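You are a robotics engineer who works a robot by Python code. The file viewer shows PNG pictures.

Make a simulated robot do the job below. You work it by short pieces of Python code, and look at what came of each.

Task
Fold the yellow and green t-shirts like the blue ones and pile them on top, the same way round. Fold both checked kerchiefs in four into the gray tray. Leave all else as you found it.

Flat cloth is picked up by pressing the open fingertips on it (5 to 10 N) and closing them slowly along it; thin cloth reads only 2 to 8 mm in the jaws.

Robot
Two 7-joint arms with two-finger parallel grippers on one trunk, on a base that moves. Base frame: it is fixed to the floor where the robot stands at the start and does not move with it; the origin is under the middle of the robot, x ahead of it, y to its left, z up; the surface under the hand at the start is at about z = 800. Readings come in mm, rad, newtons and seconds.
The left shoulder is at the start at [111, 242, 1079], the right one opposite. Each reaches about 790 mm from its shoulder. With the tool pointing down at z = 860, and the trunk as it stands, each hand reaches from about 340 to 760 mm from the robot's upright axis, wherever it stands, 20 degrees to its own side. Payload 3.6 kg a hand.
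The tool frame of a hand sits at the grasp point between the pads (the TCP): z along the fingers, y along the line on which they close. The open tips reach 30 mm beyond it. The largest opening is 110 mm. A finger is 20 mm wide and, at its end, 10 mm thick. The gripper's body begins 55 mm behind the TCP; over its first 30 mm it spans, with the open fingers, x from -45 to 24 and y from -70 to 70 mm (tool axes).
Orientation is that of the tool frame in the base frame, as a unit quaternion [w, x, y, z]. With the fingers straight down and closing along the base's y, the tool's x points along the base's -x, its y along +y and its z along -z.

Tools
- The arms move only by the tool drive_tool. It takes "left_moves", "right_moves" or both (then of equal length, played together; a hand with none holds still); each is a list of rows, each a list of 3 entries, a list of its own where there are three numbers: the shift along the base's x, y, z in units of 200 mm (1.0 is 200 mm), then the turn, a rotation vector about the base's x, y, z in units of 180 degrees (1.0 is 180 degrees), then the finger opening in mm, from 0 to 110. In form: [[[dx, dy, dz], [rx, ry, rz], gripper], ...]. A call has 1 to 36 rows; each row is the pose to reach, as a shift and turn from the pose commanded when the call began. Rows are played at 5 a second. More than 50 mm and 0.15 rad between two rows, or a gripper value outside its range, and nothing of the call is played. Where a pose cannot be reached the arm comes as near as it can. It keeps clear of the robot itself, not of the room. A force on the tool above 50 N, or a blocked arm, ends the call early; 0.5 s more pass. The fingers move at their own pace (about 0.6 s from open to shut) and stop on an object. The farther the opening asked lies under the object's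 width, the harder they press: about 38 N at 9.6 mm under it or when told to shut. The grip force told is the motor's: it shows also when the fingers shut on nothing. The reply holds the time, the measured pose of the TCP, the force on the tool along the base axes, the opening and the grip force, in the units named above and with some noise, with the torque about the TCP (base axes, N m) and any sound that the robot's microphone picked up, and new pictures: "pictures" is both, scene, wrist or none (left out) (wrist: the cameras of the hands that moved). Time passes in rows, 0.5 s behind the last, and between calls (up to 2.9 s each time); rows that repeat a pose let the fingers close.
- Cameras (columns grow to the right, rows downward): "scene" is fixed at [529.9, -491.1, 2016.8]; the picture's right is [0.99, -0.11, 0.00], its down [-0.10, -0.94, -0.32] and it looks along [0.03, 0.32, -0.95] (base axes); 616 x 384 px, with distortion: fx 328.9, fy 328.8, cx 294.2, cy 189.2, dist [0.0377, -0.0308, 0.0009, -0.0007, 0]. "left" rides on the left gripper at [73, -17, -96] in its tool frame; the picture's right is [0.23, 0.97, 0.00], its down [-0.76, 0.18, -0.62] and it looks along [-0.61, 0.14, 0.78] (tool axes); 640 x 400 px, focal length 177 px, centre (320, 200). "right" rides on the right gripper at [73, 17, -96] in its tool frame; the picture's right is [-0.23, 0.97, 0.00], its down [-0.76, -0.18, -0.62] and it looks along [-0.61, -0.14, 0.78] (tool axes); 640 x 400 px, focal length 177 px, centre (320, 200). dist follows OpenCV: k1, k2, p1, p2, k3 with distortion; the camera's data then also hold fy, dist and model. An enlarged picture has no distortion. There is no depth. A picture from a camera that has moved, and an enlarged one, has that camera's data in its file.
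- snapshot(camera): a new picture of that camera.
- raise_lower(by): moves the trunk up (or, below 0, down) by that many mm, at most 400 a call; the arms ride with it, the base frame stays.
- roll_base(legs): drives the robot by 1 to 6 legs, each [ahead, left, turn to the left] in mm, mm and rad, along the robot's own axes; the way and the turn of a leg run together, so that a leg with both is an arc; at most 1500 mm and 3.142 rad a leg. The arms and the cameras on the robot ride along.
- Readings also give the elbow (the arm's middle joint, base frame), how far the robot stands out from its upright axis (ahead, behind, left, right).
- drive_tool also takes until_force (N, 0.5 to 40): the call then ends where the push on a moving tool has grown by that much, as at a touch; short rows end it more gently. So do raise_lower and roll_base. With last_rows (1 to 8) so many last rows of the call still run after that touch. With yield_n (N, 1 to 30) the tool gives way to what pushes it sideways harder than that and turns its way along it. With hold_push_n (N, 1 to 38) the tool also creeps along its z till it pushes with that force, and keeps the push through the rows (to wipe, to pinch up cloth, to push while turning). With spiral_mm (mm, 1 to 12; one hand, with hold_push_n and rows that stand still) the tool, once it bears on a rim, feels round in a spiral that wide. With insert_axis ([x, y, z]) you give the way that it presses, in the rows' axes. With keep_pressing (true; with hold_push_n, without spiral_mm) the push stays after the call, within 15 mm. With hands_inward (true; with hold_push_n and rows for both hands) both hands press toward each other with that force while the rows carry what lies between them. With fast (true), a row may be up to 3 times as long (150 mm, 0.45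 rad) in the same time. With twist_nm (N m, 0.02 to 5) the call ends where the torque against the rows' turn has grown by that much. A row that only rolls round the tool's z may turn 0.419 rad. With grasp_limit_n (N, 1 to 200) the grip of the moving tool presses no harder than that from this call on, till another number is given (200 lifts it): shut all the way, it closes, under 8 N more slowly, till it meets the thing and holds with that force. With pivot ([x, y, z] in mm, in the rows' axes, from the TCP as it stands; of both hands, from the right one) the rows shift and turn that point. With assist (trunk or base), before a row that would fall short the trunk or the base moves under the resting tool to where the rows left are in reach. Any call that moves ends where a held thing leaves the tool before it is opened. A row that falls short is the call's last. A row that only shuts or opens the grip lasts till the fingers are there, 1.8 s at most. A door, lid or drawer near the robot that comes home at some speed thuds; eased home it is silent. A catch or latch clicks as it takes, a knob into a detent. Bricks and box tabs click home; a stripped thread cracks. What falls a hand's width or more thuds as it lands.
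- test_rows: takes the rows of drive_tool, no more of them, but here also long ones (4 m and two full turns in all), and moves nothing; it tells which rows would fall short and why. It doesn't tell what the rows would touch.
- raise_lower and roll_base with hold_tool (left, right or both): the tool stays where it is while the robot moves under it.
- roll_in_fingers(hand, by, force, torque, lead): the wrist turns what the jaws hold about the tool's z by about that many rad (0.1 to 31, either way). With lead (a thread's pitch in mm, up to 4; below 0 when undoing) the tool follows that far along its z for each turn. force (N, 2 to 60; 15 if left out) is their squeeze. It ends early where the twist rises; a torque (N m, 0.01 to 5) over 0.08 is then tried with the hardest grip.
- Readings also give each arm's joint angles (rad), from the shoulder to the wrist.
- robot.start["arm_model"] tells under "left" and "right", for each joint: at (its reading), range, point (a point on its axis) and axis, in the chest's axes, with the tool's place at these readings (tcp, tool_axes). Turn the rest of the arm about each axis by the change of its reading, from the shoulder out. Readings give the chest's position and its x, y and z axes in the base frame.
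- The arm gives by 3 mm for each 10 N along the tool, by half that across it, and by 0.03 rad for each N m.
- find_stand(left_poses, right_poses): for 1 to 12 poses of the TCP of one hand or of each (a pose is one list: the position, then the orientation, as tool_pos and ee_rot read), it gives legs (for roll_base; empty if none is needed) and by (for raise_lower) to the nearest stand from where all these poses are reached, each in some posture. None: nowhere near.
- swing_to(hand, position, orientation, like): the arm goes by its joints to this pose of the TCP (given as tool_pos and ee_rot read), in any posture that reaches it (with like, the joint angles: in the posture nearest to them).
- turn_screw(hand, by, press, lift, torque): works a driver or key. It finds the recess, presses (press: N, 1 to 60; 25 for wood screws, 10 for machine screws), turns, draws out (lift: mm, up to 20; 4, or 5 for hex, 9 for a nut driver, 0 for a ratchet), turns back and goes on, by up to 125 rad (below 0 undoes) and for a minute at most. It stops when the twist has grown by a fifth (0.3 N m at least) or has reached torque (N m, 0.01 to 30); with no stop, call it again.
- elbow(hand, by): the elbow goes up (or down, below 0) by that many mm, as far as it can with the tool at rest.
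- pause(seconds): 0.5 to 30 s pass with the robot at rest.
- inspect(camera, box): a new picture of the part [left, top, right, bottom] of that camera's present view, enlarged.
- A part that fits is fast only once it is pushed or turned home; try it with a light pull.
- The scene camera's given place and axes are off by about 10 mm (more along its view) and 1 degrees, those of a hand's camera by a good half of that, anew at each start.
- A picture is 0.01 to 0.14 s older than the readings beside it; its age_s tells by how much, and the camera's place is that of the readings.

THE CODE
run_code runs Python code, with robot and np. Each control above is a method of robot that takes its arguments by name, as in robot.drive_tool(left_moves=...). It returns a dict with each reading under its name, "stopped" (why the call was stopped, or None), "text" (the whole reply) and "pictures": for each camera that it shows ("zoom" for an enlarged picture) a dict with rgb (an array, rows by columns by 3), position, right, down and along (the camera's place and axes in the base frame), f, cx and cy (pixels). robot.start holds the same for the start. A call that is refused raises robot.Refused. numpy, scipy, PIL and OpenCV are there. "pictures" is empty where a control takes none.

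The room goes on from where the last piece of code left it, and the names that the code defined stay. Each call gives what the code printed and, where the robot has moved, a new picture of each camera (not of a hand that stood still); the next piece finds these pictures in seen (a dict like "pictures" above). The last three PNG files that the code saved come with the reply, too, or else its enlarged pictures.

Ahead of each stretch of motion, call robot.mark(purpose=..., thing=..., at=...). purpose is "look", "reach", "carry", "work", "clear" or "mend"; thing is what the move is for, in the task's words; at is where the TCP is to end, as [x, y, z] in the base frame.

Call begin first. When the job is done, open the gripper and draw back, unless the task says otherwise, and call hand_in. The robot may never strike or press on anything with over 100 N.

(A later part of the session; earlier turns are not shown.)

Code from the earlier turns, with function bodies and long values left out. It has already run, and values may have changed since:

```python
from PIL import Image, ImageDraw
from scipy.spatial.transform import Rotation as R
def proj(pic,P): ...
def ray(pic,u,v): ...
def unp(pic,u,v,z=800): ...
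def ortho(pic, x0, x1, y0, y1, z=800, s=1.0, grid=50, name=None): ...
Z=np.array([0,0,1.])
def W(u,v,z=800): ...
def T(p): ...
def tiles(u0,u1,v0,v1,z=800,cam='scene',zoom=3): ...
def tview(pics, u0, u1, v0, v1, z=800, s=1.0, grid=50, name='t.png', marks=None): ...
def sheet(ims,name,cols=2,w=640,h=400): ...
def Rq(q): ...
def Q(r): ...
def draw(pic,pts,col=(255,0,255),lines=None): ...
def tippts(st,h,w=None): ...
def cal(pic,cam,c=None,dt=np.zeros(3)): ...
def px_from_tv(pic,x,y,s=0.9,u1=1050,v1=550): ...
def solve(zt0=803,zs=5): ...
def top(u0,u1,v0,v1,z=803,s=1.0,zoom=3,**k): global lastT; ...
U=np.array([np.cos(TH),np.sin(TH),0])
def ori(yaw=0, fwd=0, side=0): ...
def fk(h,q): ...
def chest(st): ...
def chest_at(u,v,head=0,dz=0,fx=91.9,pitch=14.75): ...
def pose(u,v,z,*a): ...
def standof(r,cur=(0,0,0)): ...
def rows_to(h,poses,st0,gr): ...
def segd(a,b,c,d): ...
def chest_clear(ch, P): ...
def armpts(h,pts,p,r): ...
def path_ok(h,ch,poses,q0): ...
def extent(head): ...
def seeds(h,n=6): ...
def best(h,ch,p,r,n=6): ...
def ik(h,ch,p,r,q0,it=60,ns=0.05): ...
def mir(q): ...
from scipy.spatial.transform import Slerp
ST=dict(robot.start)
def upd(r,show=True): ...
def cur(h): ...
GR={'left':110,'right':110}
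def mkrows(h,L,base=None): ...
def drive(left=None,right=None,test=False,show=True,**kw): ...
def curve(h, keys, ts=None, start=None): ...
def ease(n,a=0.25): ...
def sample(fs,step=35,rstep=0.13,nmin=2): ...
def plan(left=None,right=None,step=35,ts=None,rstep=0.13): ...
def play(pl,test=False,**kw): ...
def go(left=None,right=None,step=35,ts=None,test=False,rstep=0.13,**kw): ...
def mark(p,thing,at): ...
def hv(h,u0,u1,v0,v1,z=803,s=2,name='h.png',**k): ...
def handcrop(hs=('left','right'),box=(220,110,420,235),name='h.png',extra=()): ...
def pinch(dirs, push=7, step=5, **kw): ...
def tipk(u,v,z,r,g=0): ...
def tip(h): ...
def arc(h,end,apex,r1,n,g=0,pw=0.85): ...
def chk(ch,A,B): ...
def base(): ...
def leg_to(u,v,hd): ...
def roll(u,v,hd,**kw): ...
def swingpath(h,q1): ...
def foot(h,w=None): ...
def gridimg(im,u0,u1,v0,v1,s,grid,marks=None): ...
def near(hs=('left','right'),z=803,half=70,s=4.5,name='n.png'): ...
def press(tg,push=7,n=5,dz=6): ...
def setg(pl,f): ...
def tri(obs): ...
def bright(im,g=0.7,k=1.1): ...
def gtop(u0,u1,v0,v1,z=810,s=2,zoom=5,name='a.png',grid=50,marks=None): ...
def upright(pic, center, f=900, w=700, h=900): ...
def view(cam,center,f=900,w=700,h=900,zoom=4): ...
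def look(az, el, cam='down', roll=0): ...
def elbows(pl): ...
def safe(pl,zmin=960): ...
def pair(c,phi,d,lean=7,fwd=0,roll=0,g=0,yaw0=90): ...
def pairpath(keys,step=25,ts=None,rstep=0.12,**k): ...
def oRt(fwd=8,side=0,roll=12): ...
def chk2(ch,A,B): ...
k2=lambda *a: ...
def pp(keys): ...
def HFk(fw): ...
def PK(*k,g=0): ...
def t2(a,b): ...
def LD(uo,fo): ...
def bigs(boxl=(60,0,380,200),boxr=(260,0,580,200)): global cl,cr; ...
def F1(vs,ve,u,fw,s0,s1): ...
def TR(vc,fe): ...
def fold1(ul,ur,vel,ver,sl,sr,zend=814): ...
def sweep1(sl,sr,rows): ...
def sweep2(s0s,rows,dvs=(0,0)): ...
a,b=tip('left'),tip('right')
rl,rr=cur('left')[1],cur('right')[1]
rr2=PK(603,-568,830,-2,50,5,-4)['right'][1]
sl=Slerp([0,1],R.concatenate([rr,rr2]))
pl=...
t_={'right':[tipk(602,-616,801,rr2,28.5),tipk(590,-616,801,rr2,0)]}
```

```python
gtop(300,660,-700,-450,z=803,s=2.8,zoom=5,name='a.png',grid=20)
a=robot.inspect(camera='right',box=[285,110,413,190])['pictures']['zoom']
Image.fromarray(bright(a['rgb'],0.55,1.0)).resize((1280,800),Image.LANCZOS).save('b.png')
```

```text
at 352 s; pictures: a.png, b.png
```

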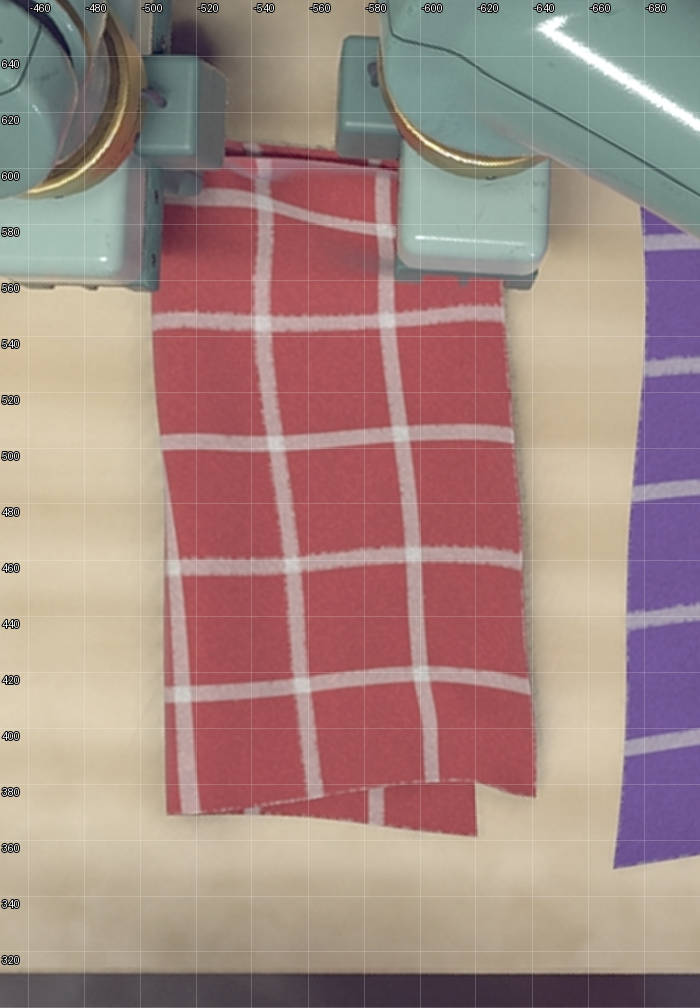

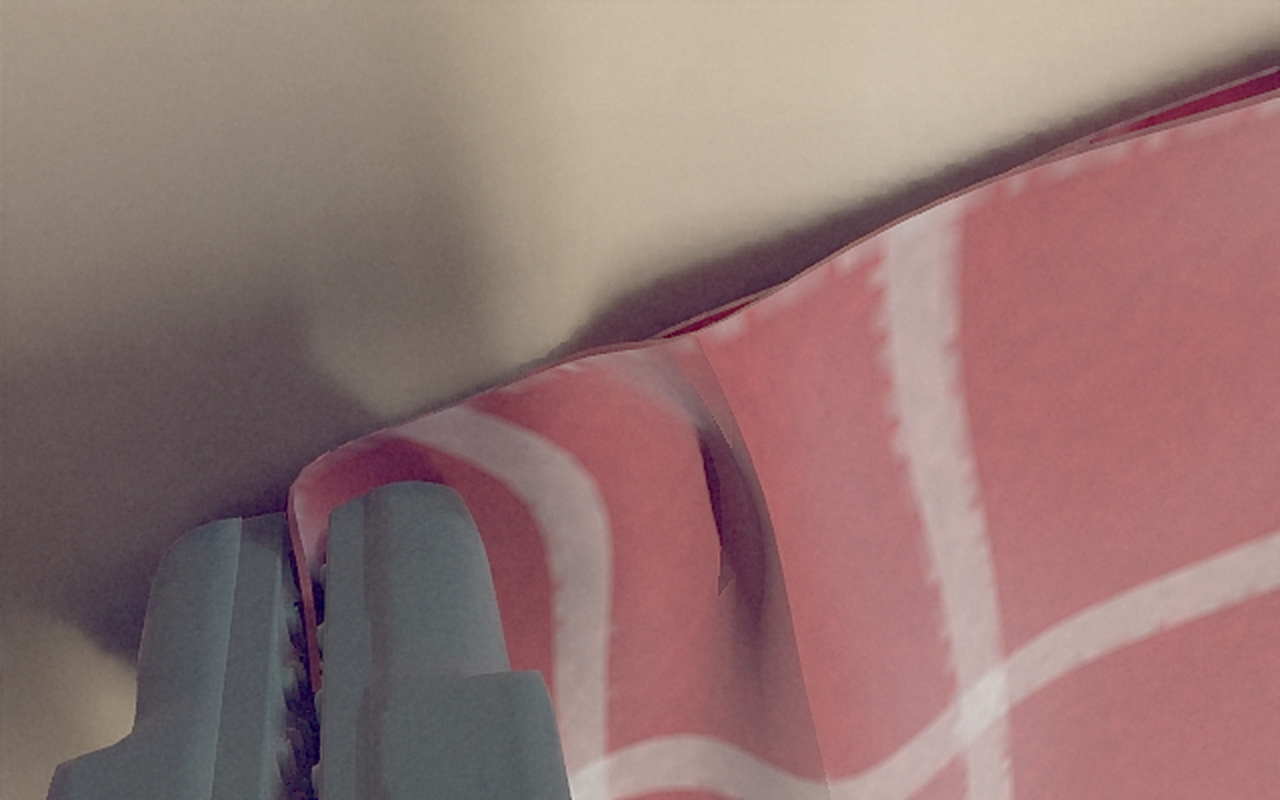

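```python
rl=cur('left')[1]
def nearpl(rn):
    return plan(left=[tipk(601,-522,815,rl,22),tipk(598,-522,850,rl,22),tipk(480,-560,875,Slerp([0,1],R.concatenate([rl,rn]))(0.5),18),tipk(385,-636,850,rn,17),tipk(378,-643,818,rn,17)],ts=[0.08,0.22,0.55,0.87,1],step=32)
for nm,rn in (('y-90 l0',ori(-90,3,0)),('y-90 l-4',ori(-90,3,-4)),('y-45',ori(-45,0,0)),('y0',ori(0,-4,0))):
    pl=nearpl(rn); pl['left']+=[tipk(378,-643,800,rn,17),tipk(360,-622,808,rn,0)]
    print(nm,len(pl['left']),safe(pl,930))
```

```text
test: every row is in reach
left lowest elbow [ 416. -260.  949.] end q [ 1.55 -0.06 -1.54  1.93  2.02 -2.15  1.13]
y-90 l0 20 True
test: every row is in reach
left lowest elbow [ 416. -260.  949.] end q [ 1.5  -0.01 -1.5   1.98  1.95 -2.13  1.11]
y-90 l-4 20 True
test: every row is in reach
left lowest elbow [ 416. -260.  949.] end q [ 1.65 -0.05 -1.6   1.9   2.04 -1.97  1.8 ]
y-45 20 True
test: every row is in reach
left lowest elbow [ 416. -260.  949.] end q [ 1.74 -0.04 -1.67  1.86  2.08 -1.78  2.46]
y0 26 True
at 352 s; pictures: scene
```

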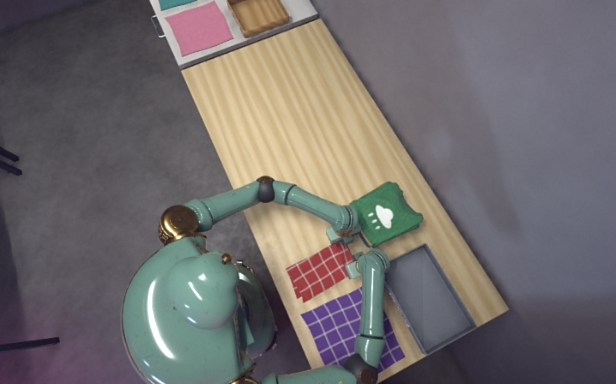

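```python
rn=ori(-90,3,0)
st0=[tipk(599,-522,811,rl,20),tipk(599.5,-522,815,rl,20)]
f=curve('left',[tipk(597,-522,848,rl,20),tipk(480,-560,872,Slerp([0,1],R.concatenate([rl,rn]))(0.5),18),tipk(386,-634,848,rn,17),tipk(378,-642,818,rn,17)],ts=[0.15,0.52,0.86,1],start=st0[-1])
pl={'left':st0+sample([f],34)[0]}
if safe(pl,930):
    mark('mend','red checked kerchief',pl['left'][-1][0])
    r=play(pl)
    near(('left',),z=802,half=50,s=8)
    gtop(300,660,-700,-450,z=803,s=2.8,zoom=5,name='a.png',grid=20)
    print(tip('left'),ST['left_opening'])
```

```text
test: every row is in reach
left lowest elbow [ 416. -260.  949.] end q [ 1.57 -0.11 -1.51  1.81  2.04 -2.16  1.07]
l [ 376.8 -642.3  848.4] F [-0.1 -0.1  0. ] open 16.8 g 0.1 q [ 1.57 -0.11 -1.51  1.81  2.04 -2.15  1.07]
r [ 591.3 -617.1  829.9] F [1.5 0.3 6.4] open 1.8 g 23.0 q [ 1.61  0.36 -1.44  1.41  2.06 -1.88  0.09]
["left joints allow a turn about the tool's z of: [4.363, -2.618]", 'stops so far: 1']
[ 378.319 -642.27   818.44 ] 16.8
at 356 s; pictures: scene, left, n.png, a.png
```

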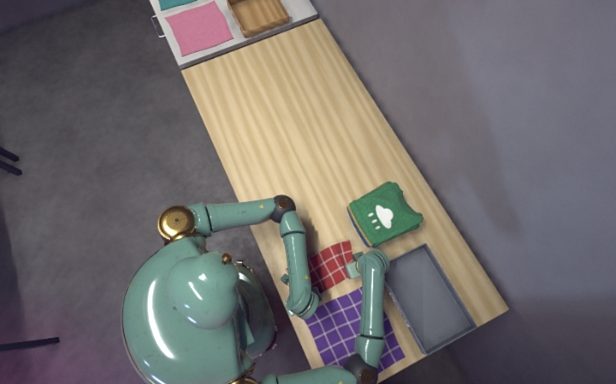

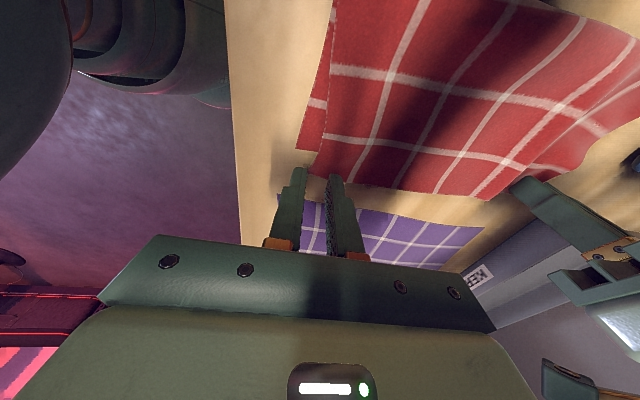

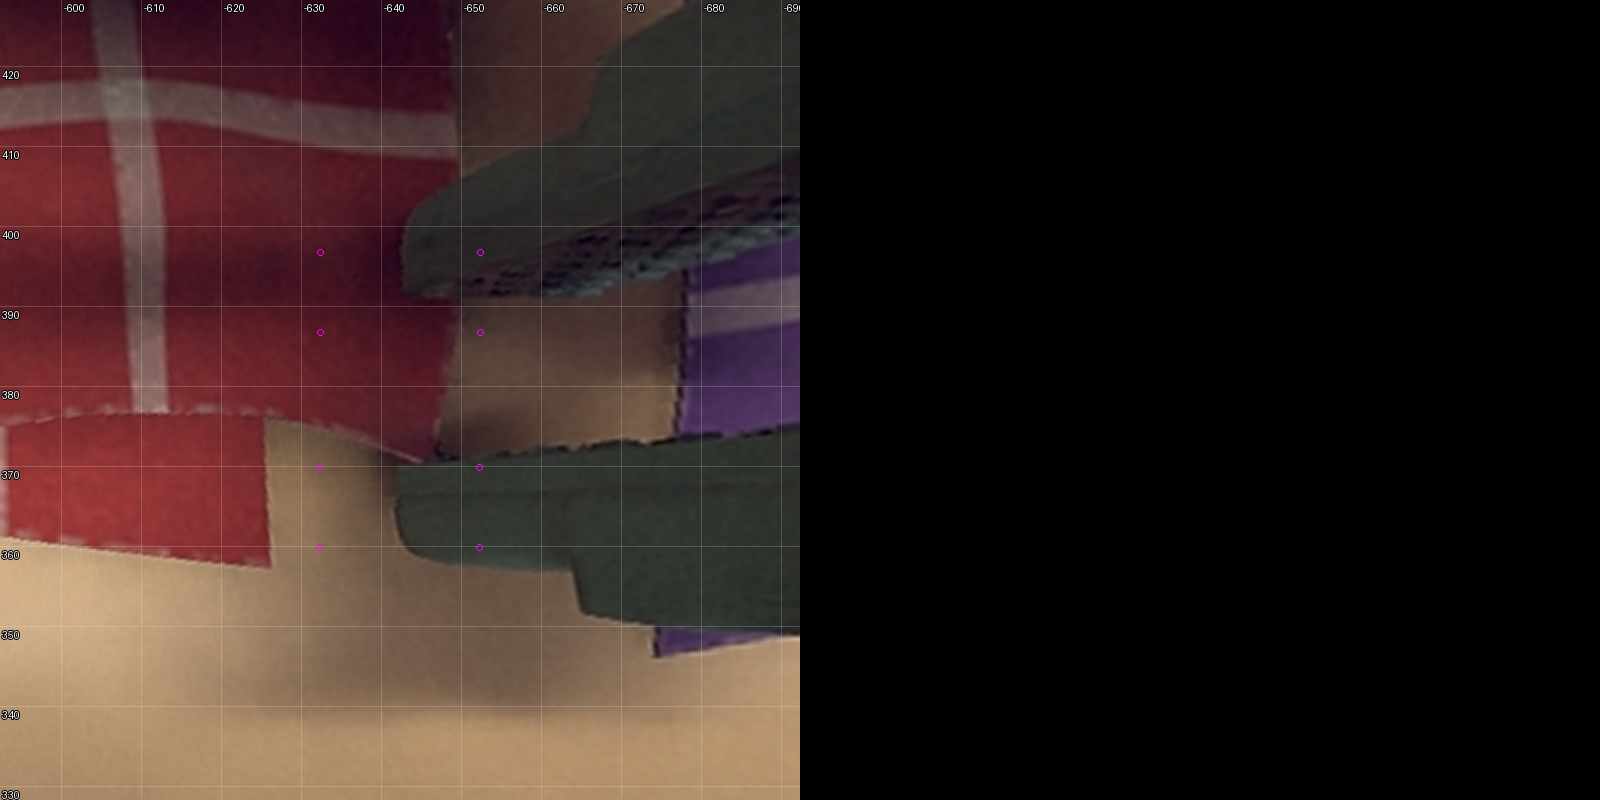

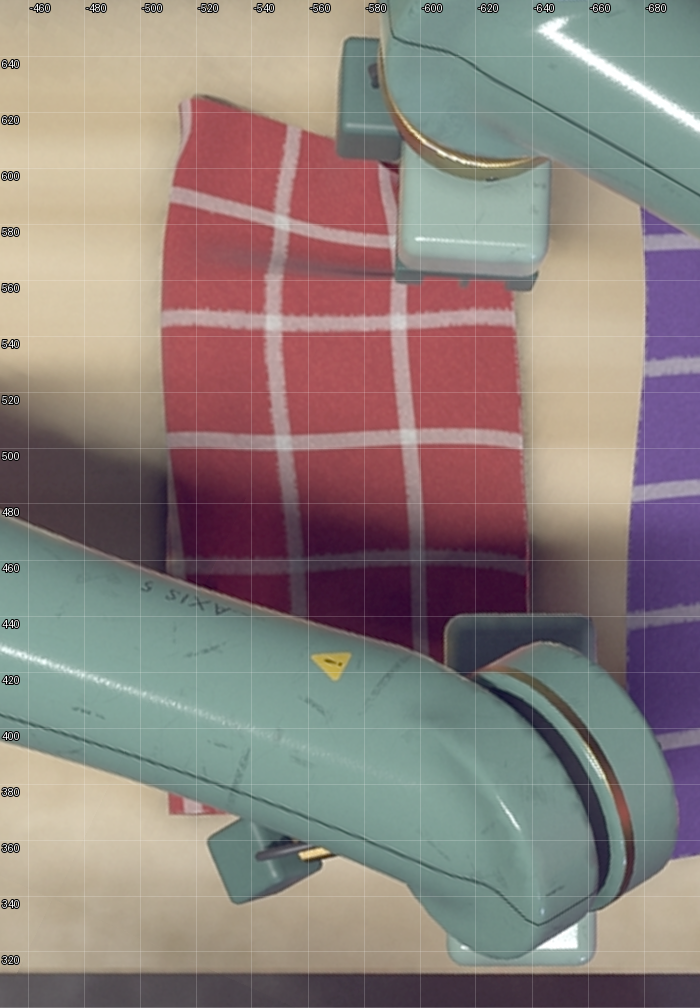

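```python
mark('mend','red checked kerchief',W(366,-621,838))
r=press({'left':(376.5,-640.5,799,rn)},push=6)
r=pinch({'left':U},push=6,step=4)
a=tip('left'); print(a)
r=drive(left=[tipk(a[0]-2,a[1]+1,806,rn),tipk(a[0]-8,a[1]+7,809,rn),tipk(a[0]-14,a[1]+14,809,rn),tipk(a[0]-18,a[1]+19,808,rn)])
near(('left',),z=802,half=70,s=6)
gtop(300,660,-700,-450,z=803,s=2.8,zoom=5,name='a.png',grid=20)
print(tip('left'))
```

```text
l [ 375.2 -640.1  829.1] F [-0.3 -0.3  6.2] open 16.8 g 0.1 q [ 1.53 -0.1  -1.53  1.81  1.98 -2.13  1.04]
r [ 590.9 -616.9  830. ] F [1.6 0.3 6.4] open 1.8 g 23.7 q [ 1.61  0.36 -1.44  1.41  2.06 -1.88  0.09]
["left joints allow a turn about the tool's z of: [4.363, -2.094]", 'stops so far: 1']
l [ 381.7 -640.8  830.7] F [ 0.6 -0.4  8.1] open 0.2 g 32.8 q [ 1.53 -0.1  -1.53  1.79  1.99 -2.13  1.03]
r [ 590.8 -616.8  830. ] F [1.1 0.1 5.8] open 1.8 g 23.5 q [ 1.61  0.36 -1.44  1.41  2.07 -1.88  0.09]
["left joints allow a turn about the tool's z of: [4.363, -2.618]", 'stops so far: 1']
[ 383.313 -640.759  800.743]
l [ 363.7 -621.4  835.3] F [ 1.4 -0.4  0.4] open 0.5 g 33.3 q [ 1.56 -0.05 -1.55  1.92  2.01 -2.12  1.1 ]
r [ 590.8 -616.8  830. ] F [0.5 0.2 6.2] open 1.8 g 22.9 q [ 1.61  0.36 -1.44  1.41  2.07 -1.88  0.09]
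["left joints allow a turn about the tool's z of: [4.363, -2.094]", 'stops so far: 1']
[ 365.269 -621.42   805.34 ]
at 360 s; pictures: scene, left, n.png, a.png
```

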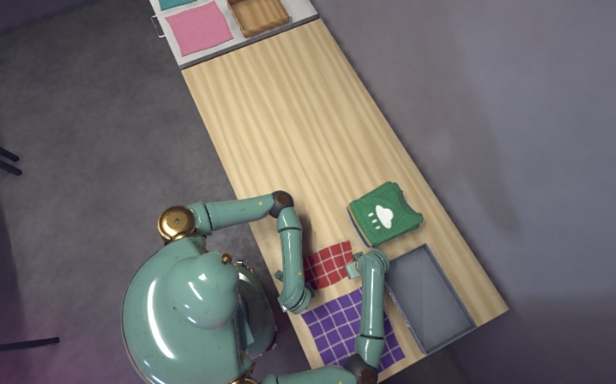

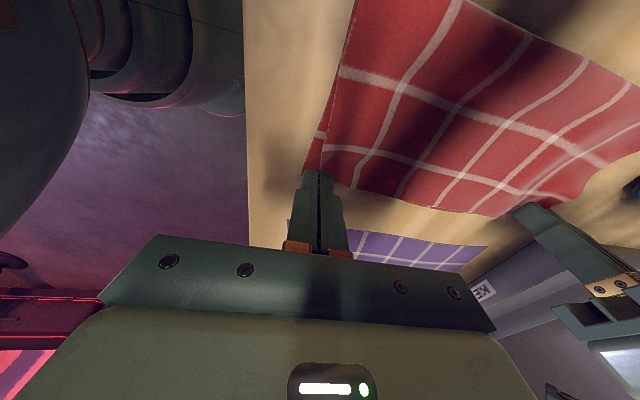

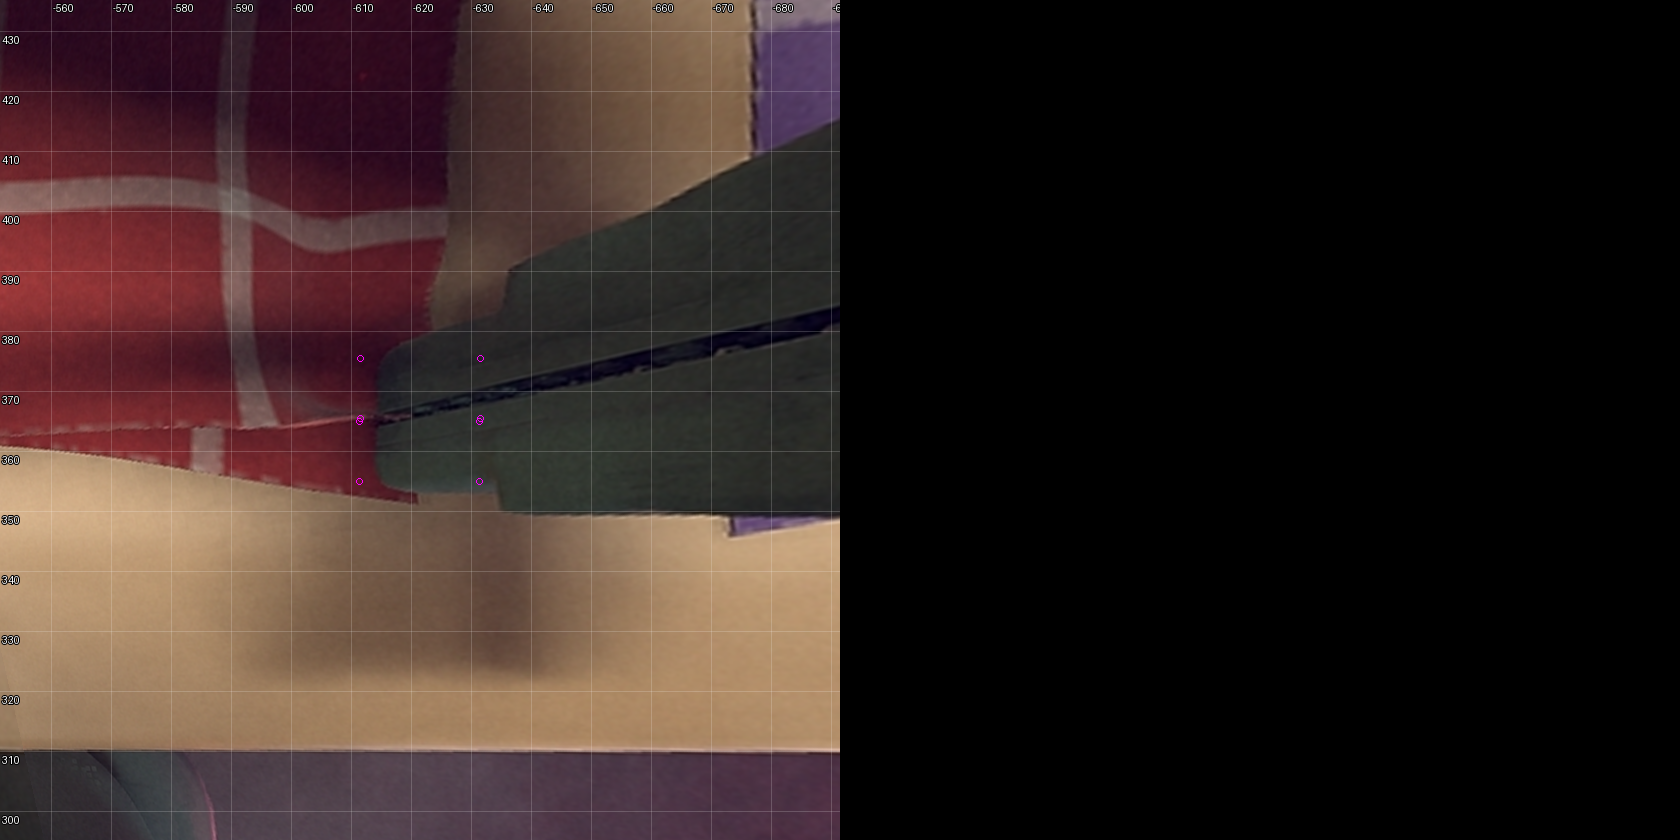

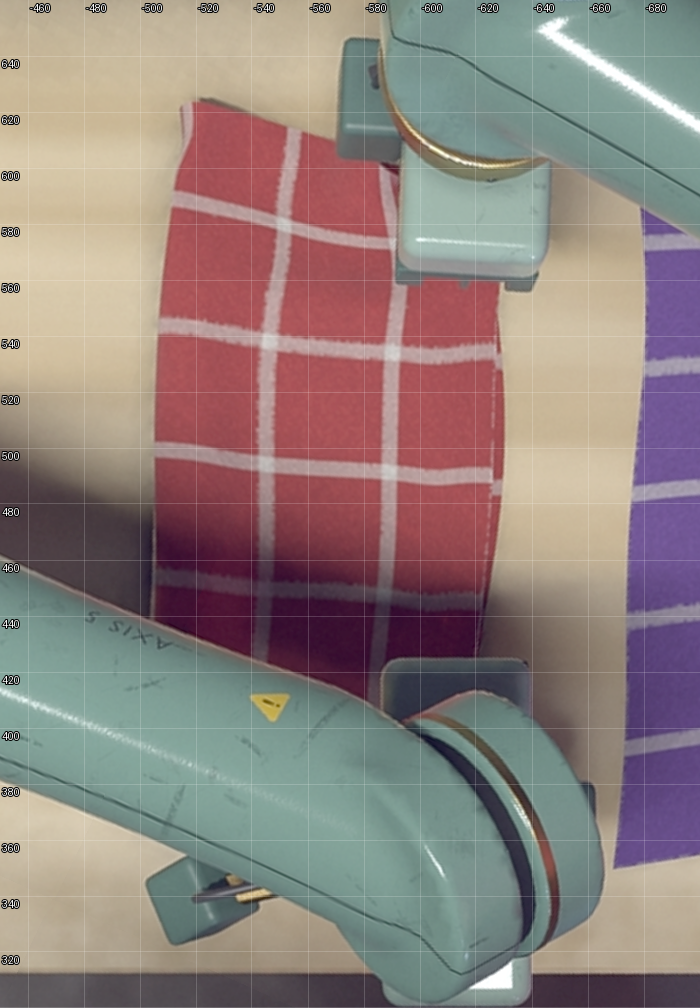

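```python
rl=PK(603,-568,830,-8,50,12,2)['left'][1]
st0=[tipk(364,-619,807,rn,0),tipk(361,-618,808,rn,16),tipk(358,-618,811,rn,16),tipk(357,-616,826,rn,18)]
f=curve('left',[tipk(385,-595,858,rn,20),tipk(490,-545,872,Slerp([0,1],R.concatenate([rn,rl]))(0.6),26),tipk(590,-523,850,rl,30),tipk(606,-523,822,rl,30)],ts=[0.18,0.52,0.87,1],start=st0[-1])
pl={'left':st0+sample([f],34)[0]}
if safe(pl,930):
    mark('mend','red checked kerchief',pl['left'][-1][0])
    r=play(pl)
    near(('left',),z=804,half=50,s=8)
    gtop(300,660,-700,-450,z=803,s=2.8,zoom=5,name='a.png',grid=20)
    print(tip('left'),ST['left_opening'])
```

```text
test: every row is in reach
left lowest elbow [ 421. -268.  957.] end q [ 1.38  0.18 -0.98  1.35  1.86 -2.15  0.  ]
l [ 605.9 -516.7  850.6] F [0.1 0.1 0.4] open 30.0 g 0.0 q [ 1.38  0.18 -0.99  1.35  1.87 -2.14  0.  ]
r [ 591.  -616.8  830. ] F [0.4 0.4 6.4] open 1.8 g 23.6 q [ 1.61  0.36 -1.44  1.41  2.07 -1.88  0.09]
["left joints allow a turn about the tool's z of: [3.142, -3.142]", 'stops so far: 1']
[ 605.967 -522.979  821.261] 30.0
at 364 s; pictures: scene, left, n.png, a.png
```

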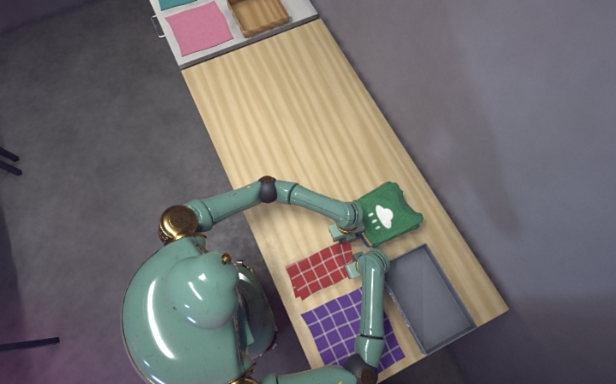

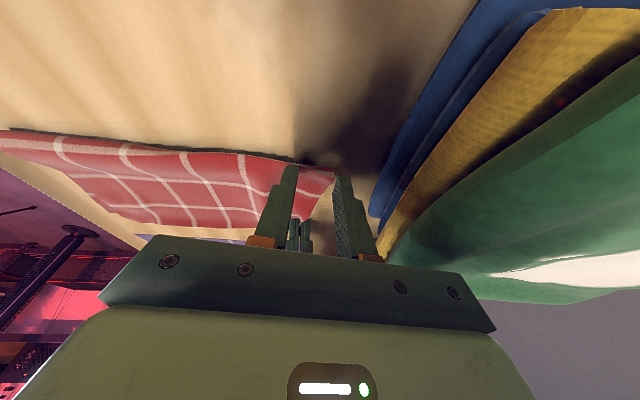

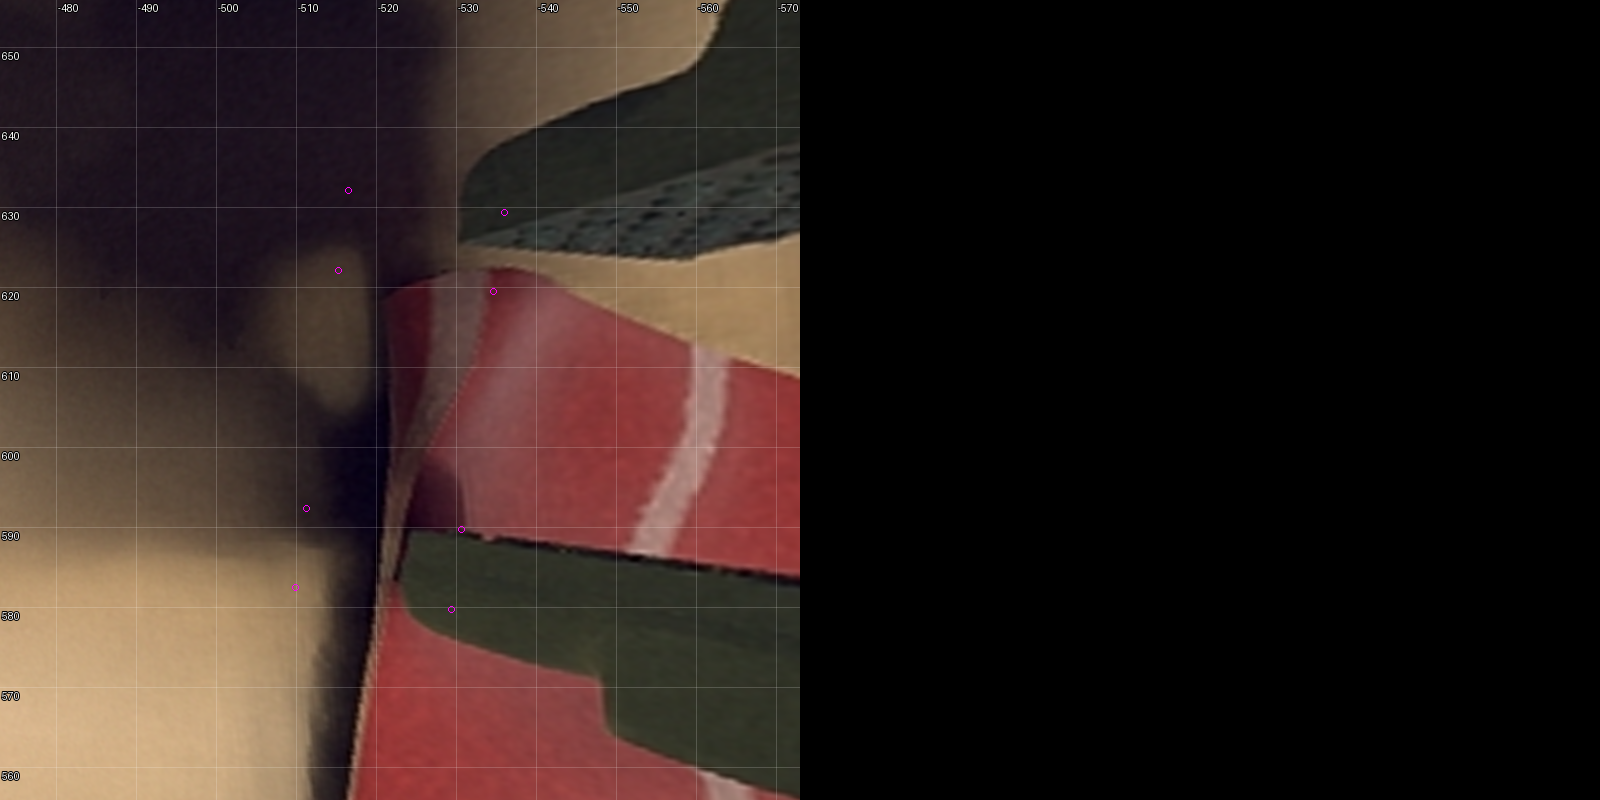

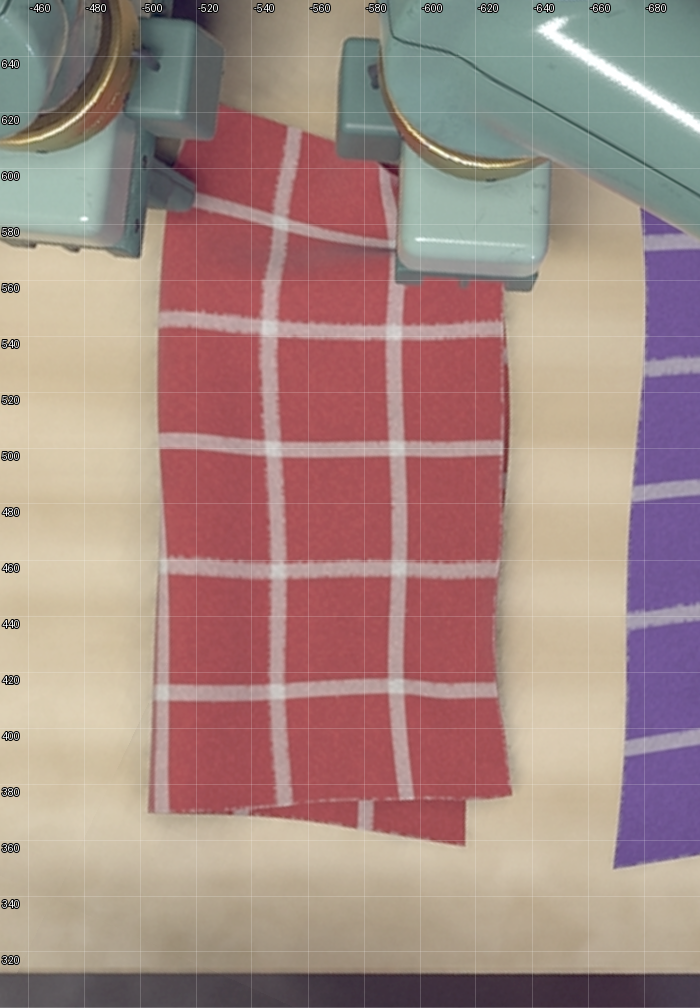

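```python
mark('reach','red checked kerchief',W(609,-519,831))
r=press({'left':(609,-525,800,rl)},push=6)
r=pinch({'left':R.from_rotvec(Z*np.radians(-8)).apply(-U)},push=6,step=4)
a,b=tip('left'),tip('right'); print(a,b,np.linalg.norm(a-b))
handcrop(box=(230,110,400,216))
def fold2(eL,eR,fe,ll=11,lr=8,apex=893,zend=816,tail=False):
    out={}
    for h,e,yaw,lean in(('left',eL,-90,-ll),('right',eR,90,lr)):
        t=tip(h); r0=cur(h)[1]; r1=R.from_rotvec(Z*np.radians(-5))*ori(yaw,fe,lean); sl=Slerp([0,1],R.concatenate([r0,r1])); ks=[]
        for c,z in ((0.04,826),(0.17,862),(0.38,apex-3),(0.58,apex-3),(0.82,863),(0.96,831),(1,zend)):
            ks.append(tipk(t[0]+(e[0]-t[0])*c,t[1]+(e[1]-t[1])*c,z,sl(c),0))
        out[h]=ks
    pl=plan(**out,ts=[0.09,0.23,0.41,0.57,0.77,0.93,1],step=20)
    if tail:
        for h in pl: pl[h]=pl[h]+[(pl[h][-1][0]+W(-32,0,5),pl[h][-1][1],16),(pl[h][-1][0]+W(-32,0,45),pl[h][-1][1],16)]
    return pl
for fe in (25,18,10,3):
    print(fe); ok=safe(fold2((394,-524),(381,-613),fe,tail=True),930)
    if ok: break
```

```text
l [ 608.3 -520.   830.1] F [-0.1  0.   6. ] open 30.0 g 0.2 q [ 1.34  0.16 -0.98  1.32  1.79 -2.09 -0.06]
r [ 590.8 -616.8  830. ] F [1.2 0.2 6.2] open 1.8 g 23.1 q [ 1.61  0.36 -1.44  1.41  2.06 -1.88  0.09]
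["left joints allow a turn about the tool's z of: [2.967, -3.142]", 'stops so far: 1']
l [ 595.7 -518.5  829.9] F [ 1.3 -0.5  5. ] open 1.8 g 37.7 q [ 1.32  0.2  -1.    1.4   1.8  -2.09 -0.01]
r [ 590.8 -616.8  830. ] F [1.1 0.1 6.7] open 1.8 g 23.9 q [ 1.61  0.36 -1.44  1.41  2.06 -1.88  0.09]
["left joints allow a turn about the tool's z of: [2.967, -3.142]", 'stops so far: 1']
[ 596.089 -524.889  800.591] [ 589.001 -614.043  800.188] 89.43614500137694
25
test: left hand would fall short: row 21, 22 (row 21: joint 4 at its end (1 is at the shoulder); short by 12.0 mm and 0.0 rad; the last pose is in reach with the trunk moved by 50.0 mm; with assist the robot looks for a place from which the rows are in reach)
right hand would fall short: row 16, 17, 18, 19, 20, 21, 22 (row 16: joint 4 at its end (1 is at the shoulder); short by 4.0 mm and 0.0 rad; the last pose is in reach with the trunk moved by 100.0 mm; with assist the robot looks for a place from which the rows are in reach)
left lowest elbow [ 398. -212.  936.] end q [ 1.63  0.25 -1.52  2.48  1.84 -2.25  1.3 ]
right lowest elbow [ 429. -868. 1022.] end q [ 2.94 -0.25 -2.26  2.48  1.6  -0.57  1.2 ]
18
test: right hand would fall short: row 19, 20, 21, 22 (row 19: joint 4 at its end (1 is at the shoulder); short by 9.0 mm and 0.017 rad; the last pose is in reach with the trunk moved by 100.0 mm; with assist the robot looks for a place from which the rows are in reach)
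left lowest elbow [ 399. -208.  940.] end q [ 1.55  0.31 -1.42  2.48  1.9  -2.24  1.19]
right lowest elbow [ 429. -868. 1022.] end q [ 2.67  0.06 -2.21  2.48  1.72 -0.85  1.02]
10
test: right hand would fall short: row 21, 22 (row 21: joint 4 at its end (1 is at the shoulder); short by 15.0 mm and 0.0 rad; the last pose is in reach with the trunk moved by 50.0 mm; with assist the robot looks for a place from which the rows are in reach)
left lowest elbow [ 400. -205.  944.] end q [ 1.51  0.35 -1.34  2.43  1.99 -2.17  1.07]
right lowest elbow [ 429. -868. 1022.] end q [ 2.19  0.41 -1.88  2.48  1.89 -1.42  0.99]
3
test: every row is in reach
left lowest elbow [ 415. -262.  946.] end q [ 1.5   0.37 -1.3   2.35  2.08 -2.13  0.97]
right lowest elbow [ 429. -868. 1022.] end q [ 1.86  0.54 -1.6   2.48  2.01 -1.74  1.  ]
at 368 s; pictures: scene, left, h.png
```

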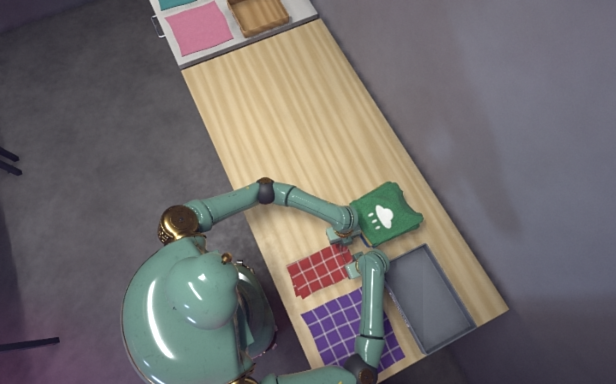

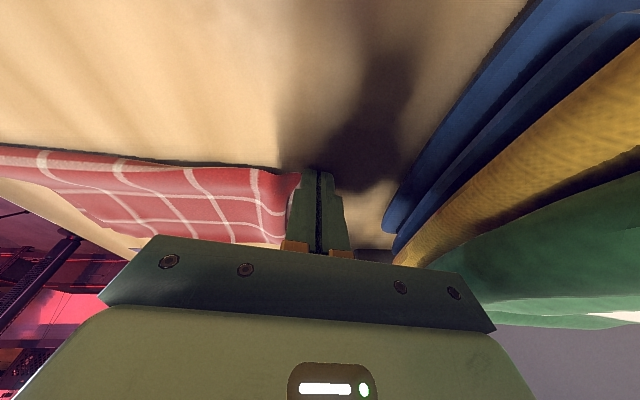

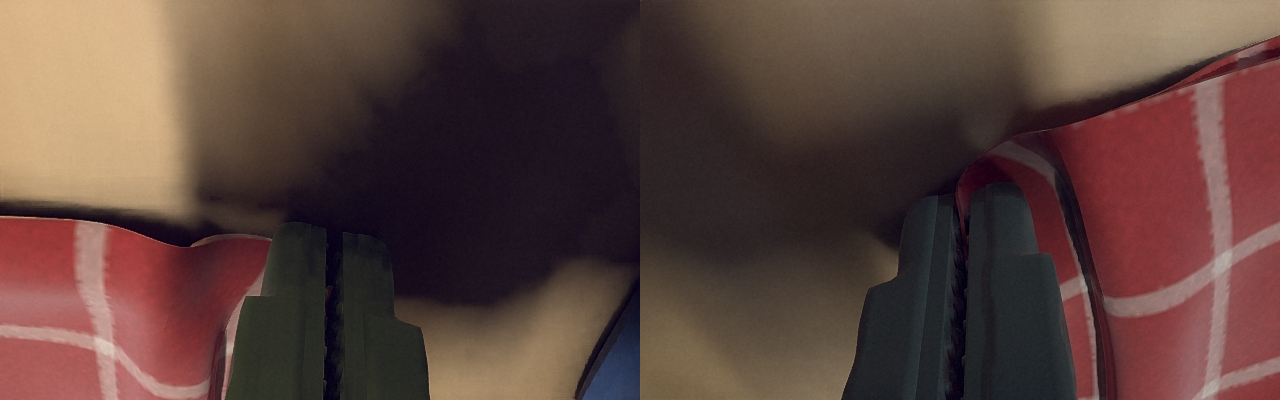

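```python
plF=fold2((392,-524),(382,-612.5),8)
print(len(plF['left']),safe(plF,930))
k=9
mark('work','red checked kerchief',plF['left'][-1][0])
r=drive(**{h:plF[h][:k] for h in plF})
print(tip('left'),tip('right'))
handcrop(box=(160,40,480,240))
gtop(300,660,-700,-450,z=803,s=2.8,zoom=5,name='a.png',grid=20)
```

```text
test: every row is in reach
left lowest elbow [ 401. -205.  945.] end q [ 1.34  0.39 -1.32  2.3   1.83 -2.14  0.84]
right lowest elbow [ 429. -868. 1022.] end q [ 1.68  0.56 -1.63  2.44  1.77 -1.81  0.97]
20 True
l [ 509.  -517.6  916.1] F [0.3 0.5 0.1] open 1.8 g 37.6 q [ 1.5   0.34 -1.11  1.86  2.1  -2.19  0.48]
r [ 501.7 -617.4  916.8] F [ 0.2 -0.1  0. ] open 1.8 g 24.2 q [ 1.82  0.52 -1.47  1.92  2.2  -1.89  0.49]
["left joints allow a turn about the tool's z of: [3.84, -3.665]", "right joints allow a turn about the tool's z of: [3.316, -4.014]", 'stops so far: 1']
[ 510.63  -523.877  886.815] [ 502.316 -614.274  886.969]
at 370 s; pictures: scene, right, left, h.png, a.png
```

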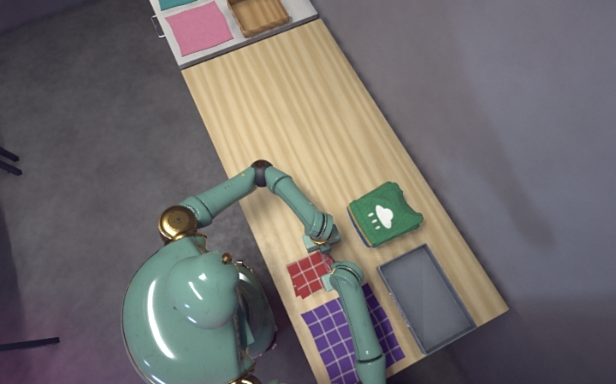

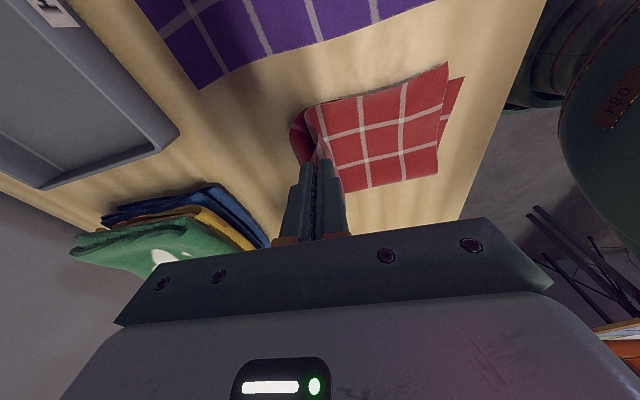

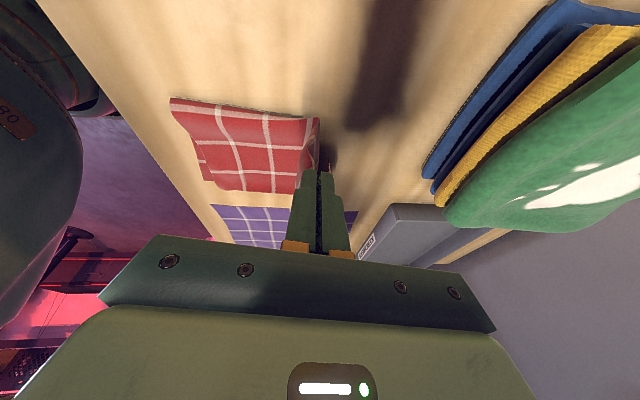

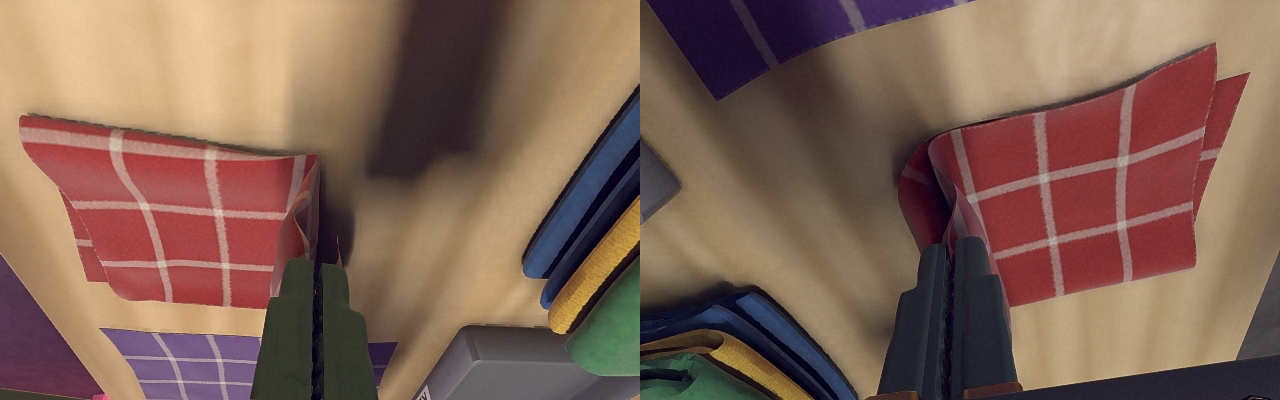

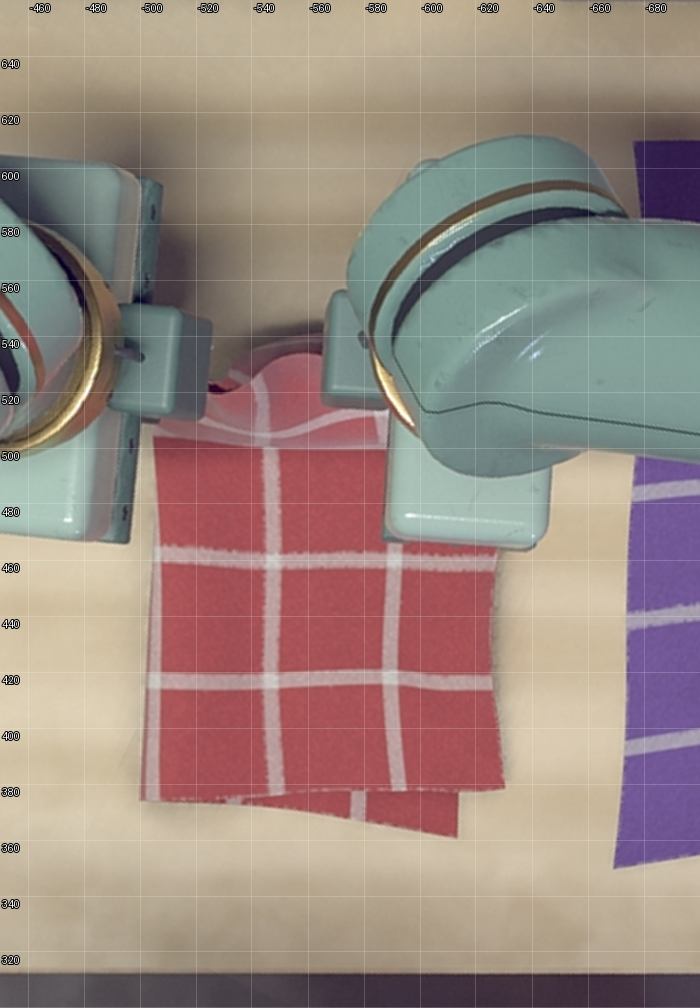

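```python
rest={}
for h,dd in(('left',W(4,2,0)),('right',W(4,1.5,0))):
    L=plF[h][k:]; rest[h]=[(p+dd*(i+1)/len(L),r_,g) for i,(p,r_,g) in enumerate(L)]
mark('work','red checked kerchief',rest['left'][-1][0])
r=drive(**rest)
print(tip('left'),tip('right'))
near(z=804,half=80,s=4)
handcrop(box=(200,80,440,230))
gtop(300,660,-700,-450,z=803,s=2.8,zoom=5,name='a.png',grid=20)
```

```text
l [ 392.6 -516.7  845.6] F [ 0.5 -0.2  0.5] open 1.8 g 37.9 q [ 1.35  0.4  -1.32  2.3   1.83 -2.12  0.82]
r [ 381.4 -614.8  845.5] F [0.  0.  0.3] open 1.8 g 23.3 q [ 1.68  0.56 -1.63  2.43  1.77 -1.81  0.96]
["left joints allow a turn about the tool's z of: [4.014, -2.269]", "right joints allow a turn about the tool's z of: [2.094, -4.363]", 'stops so far: 1']
[ 396.117 -522.819  816.438] [ 385.867 -610.902  816.088]
at 373 s; pictures: scene, right, left, n.png, h.png, a.png
```

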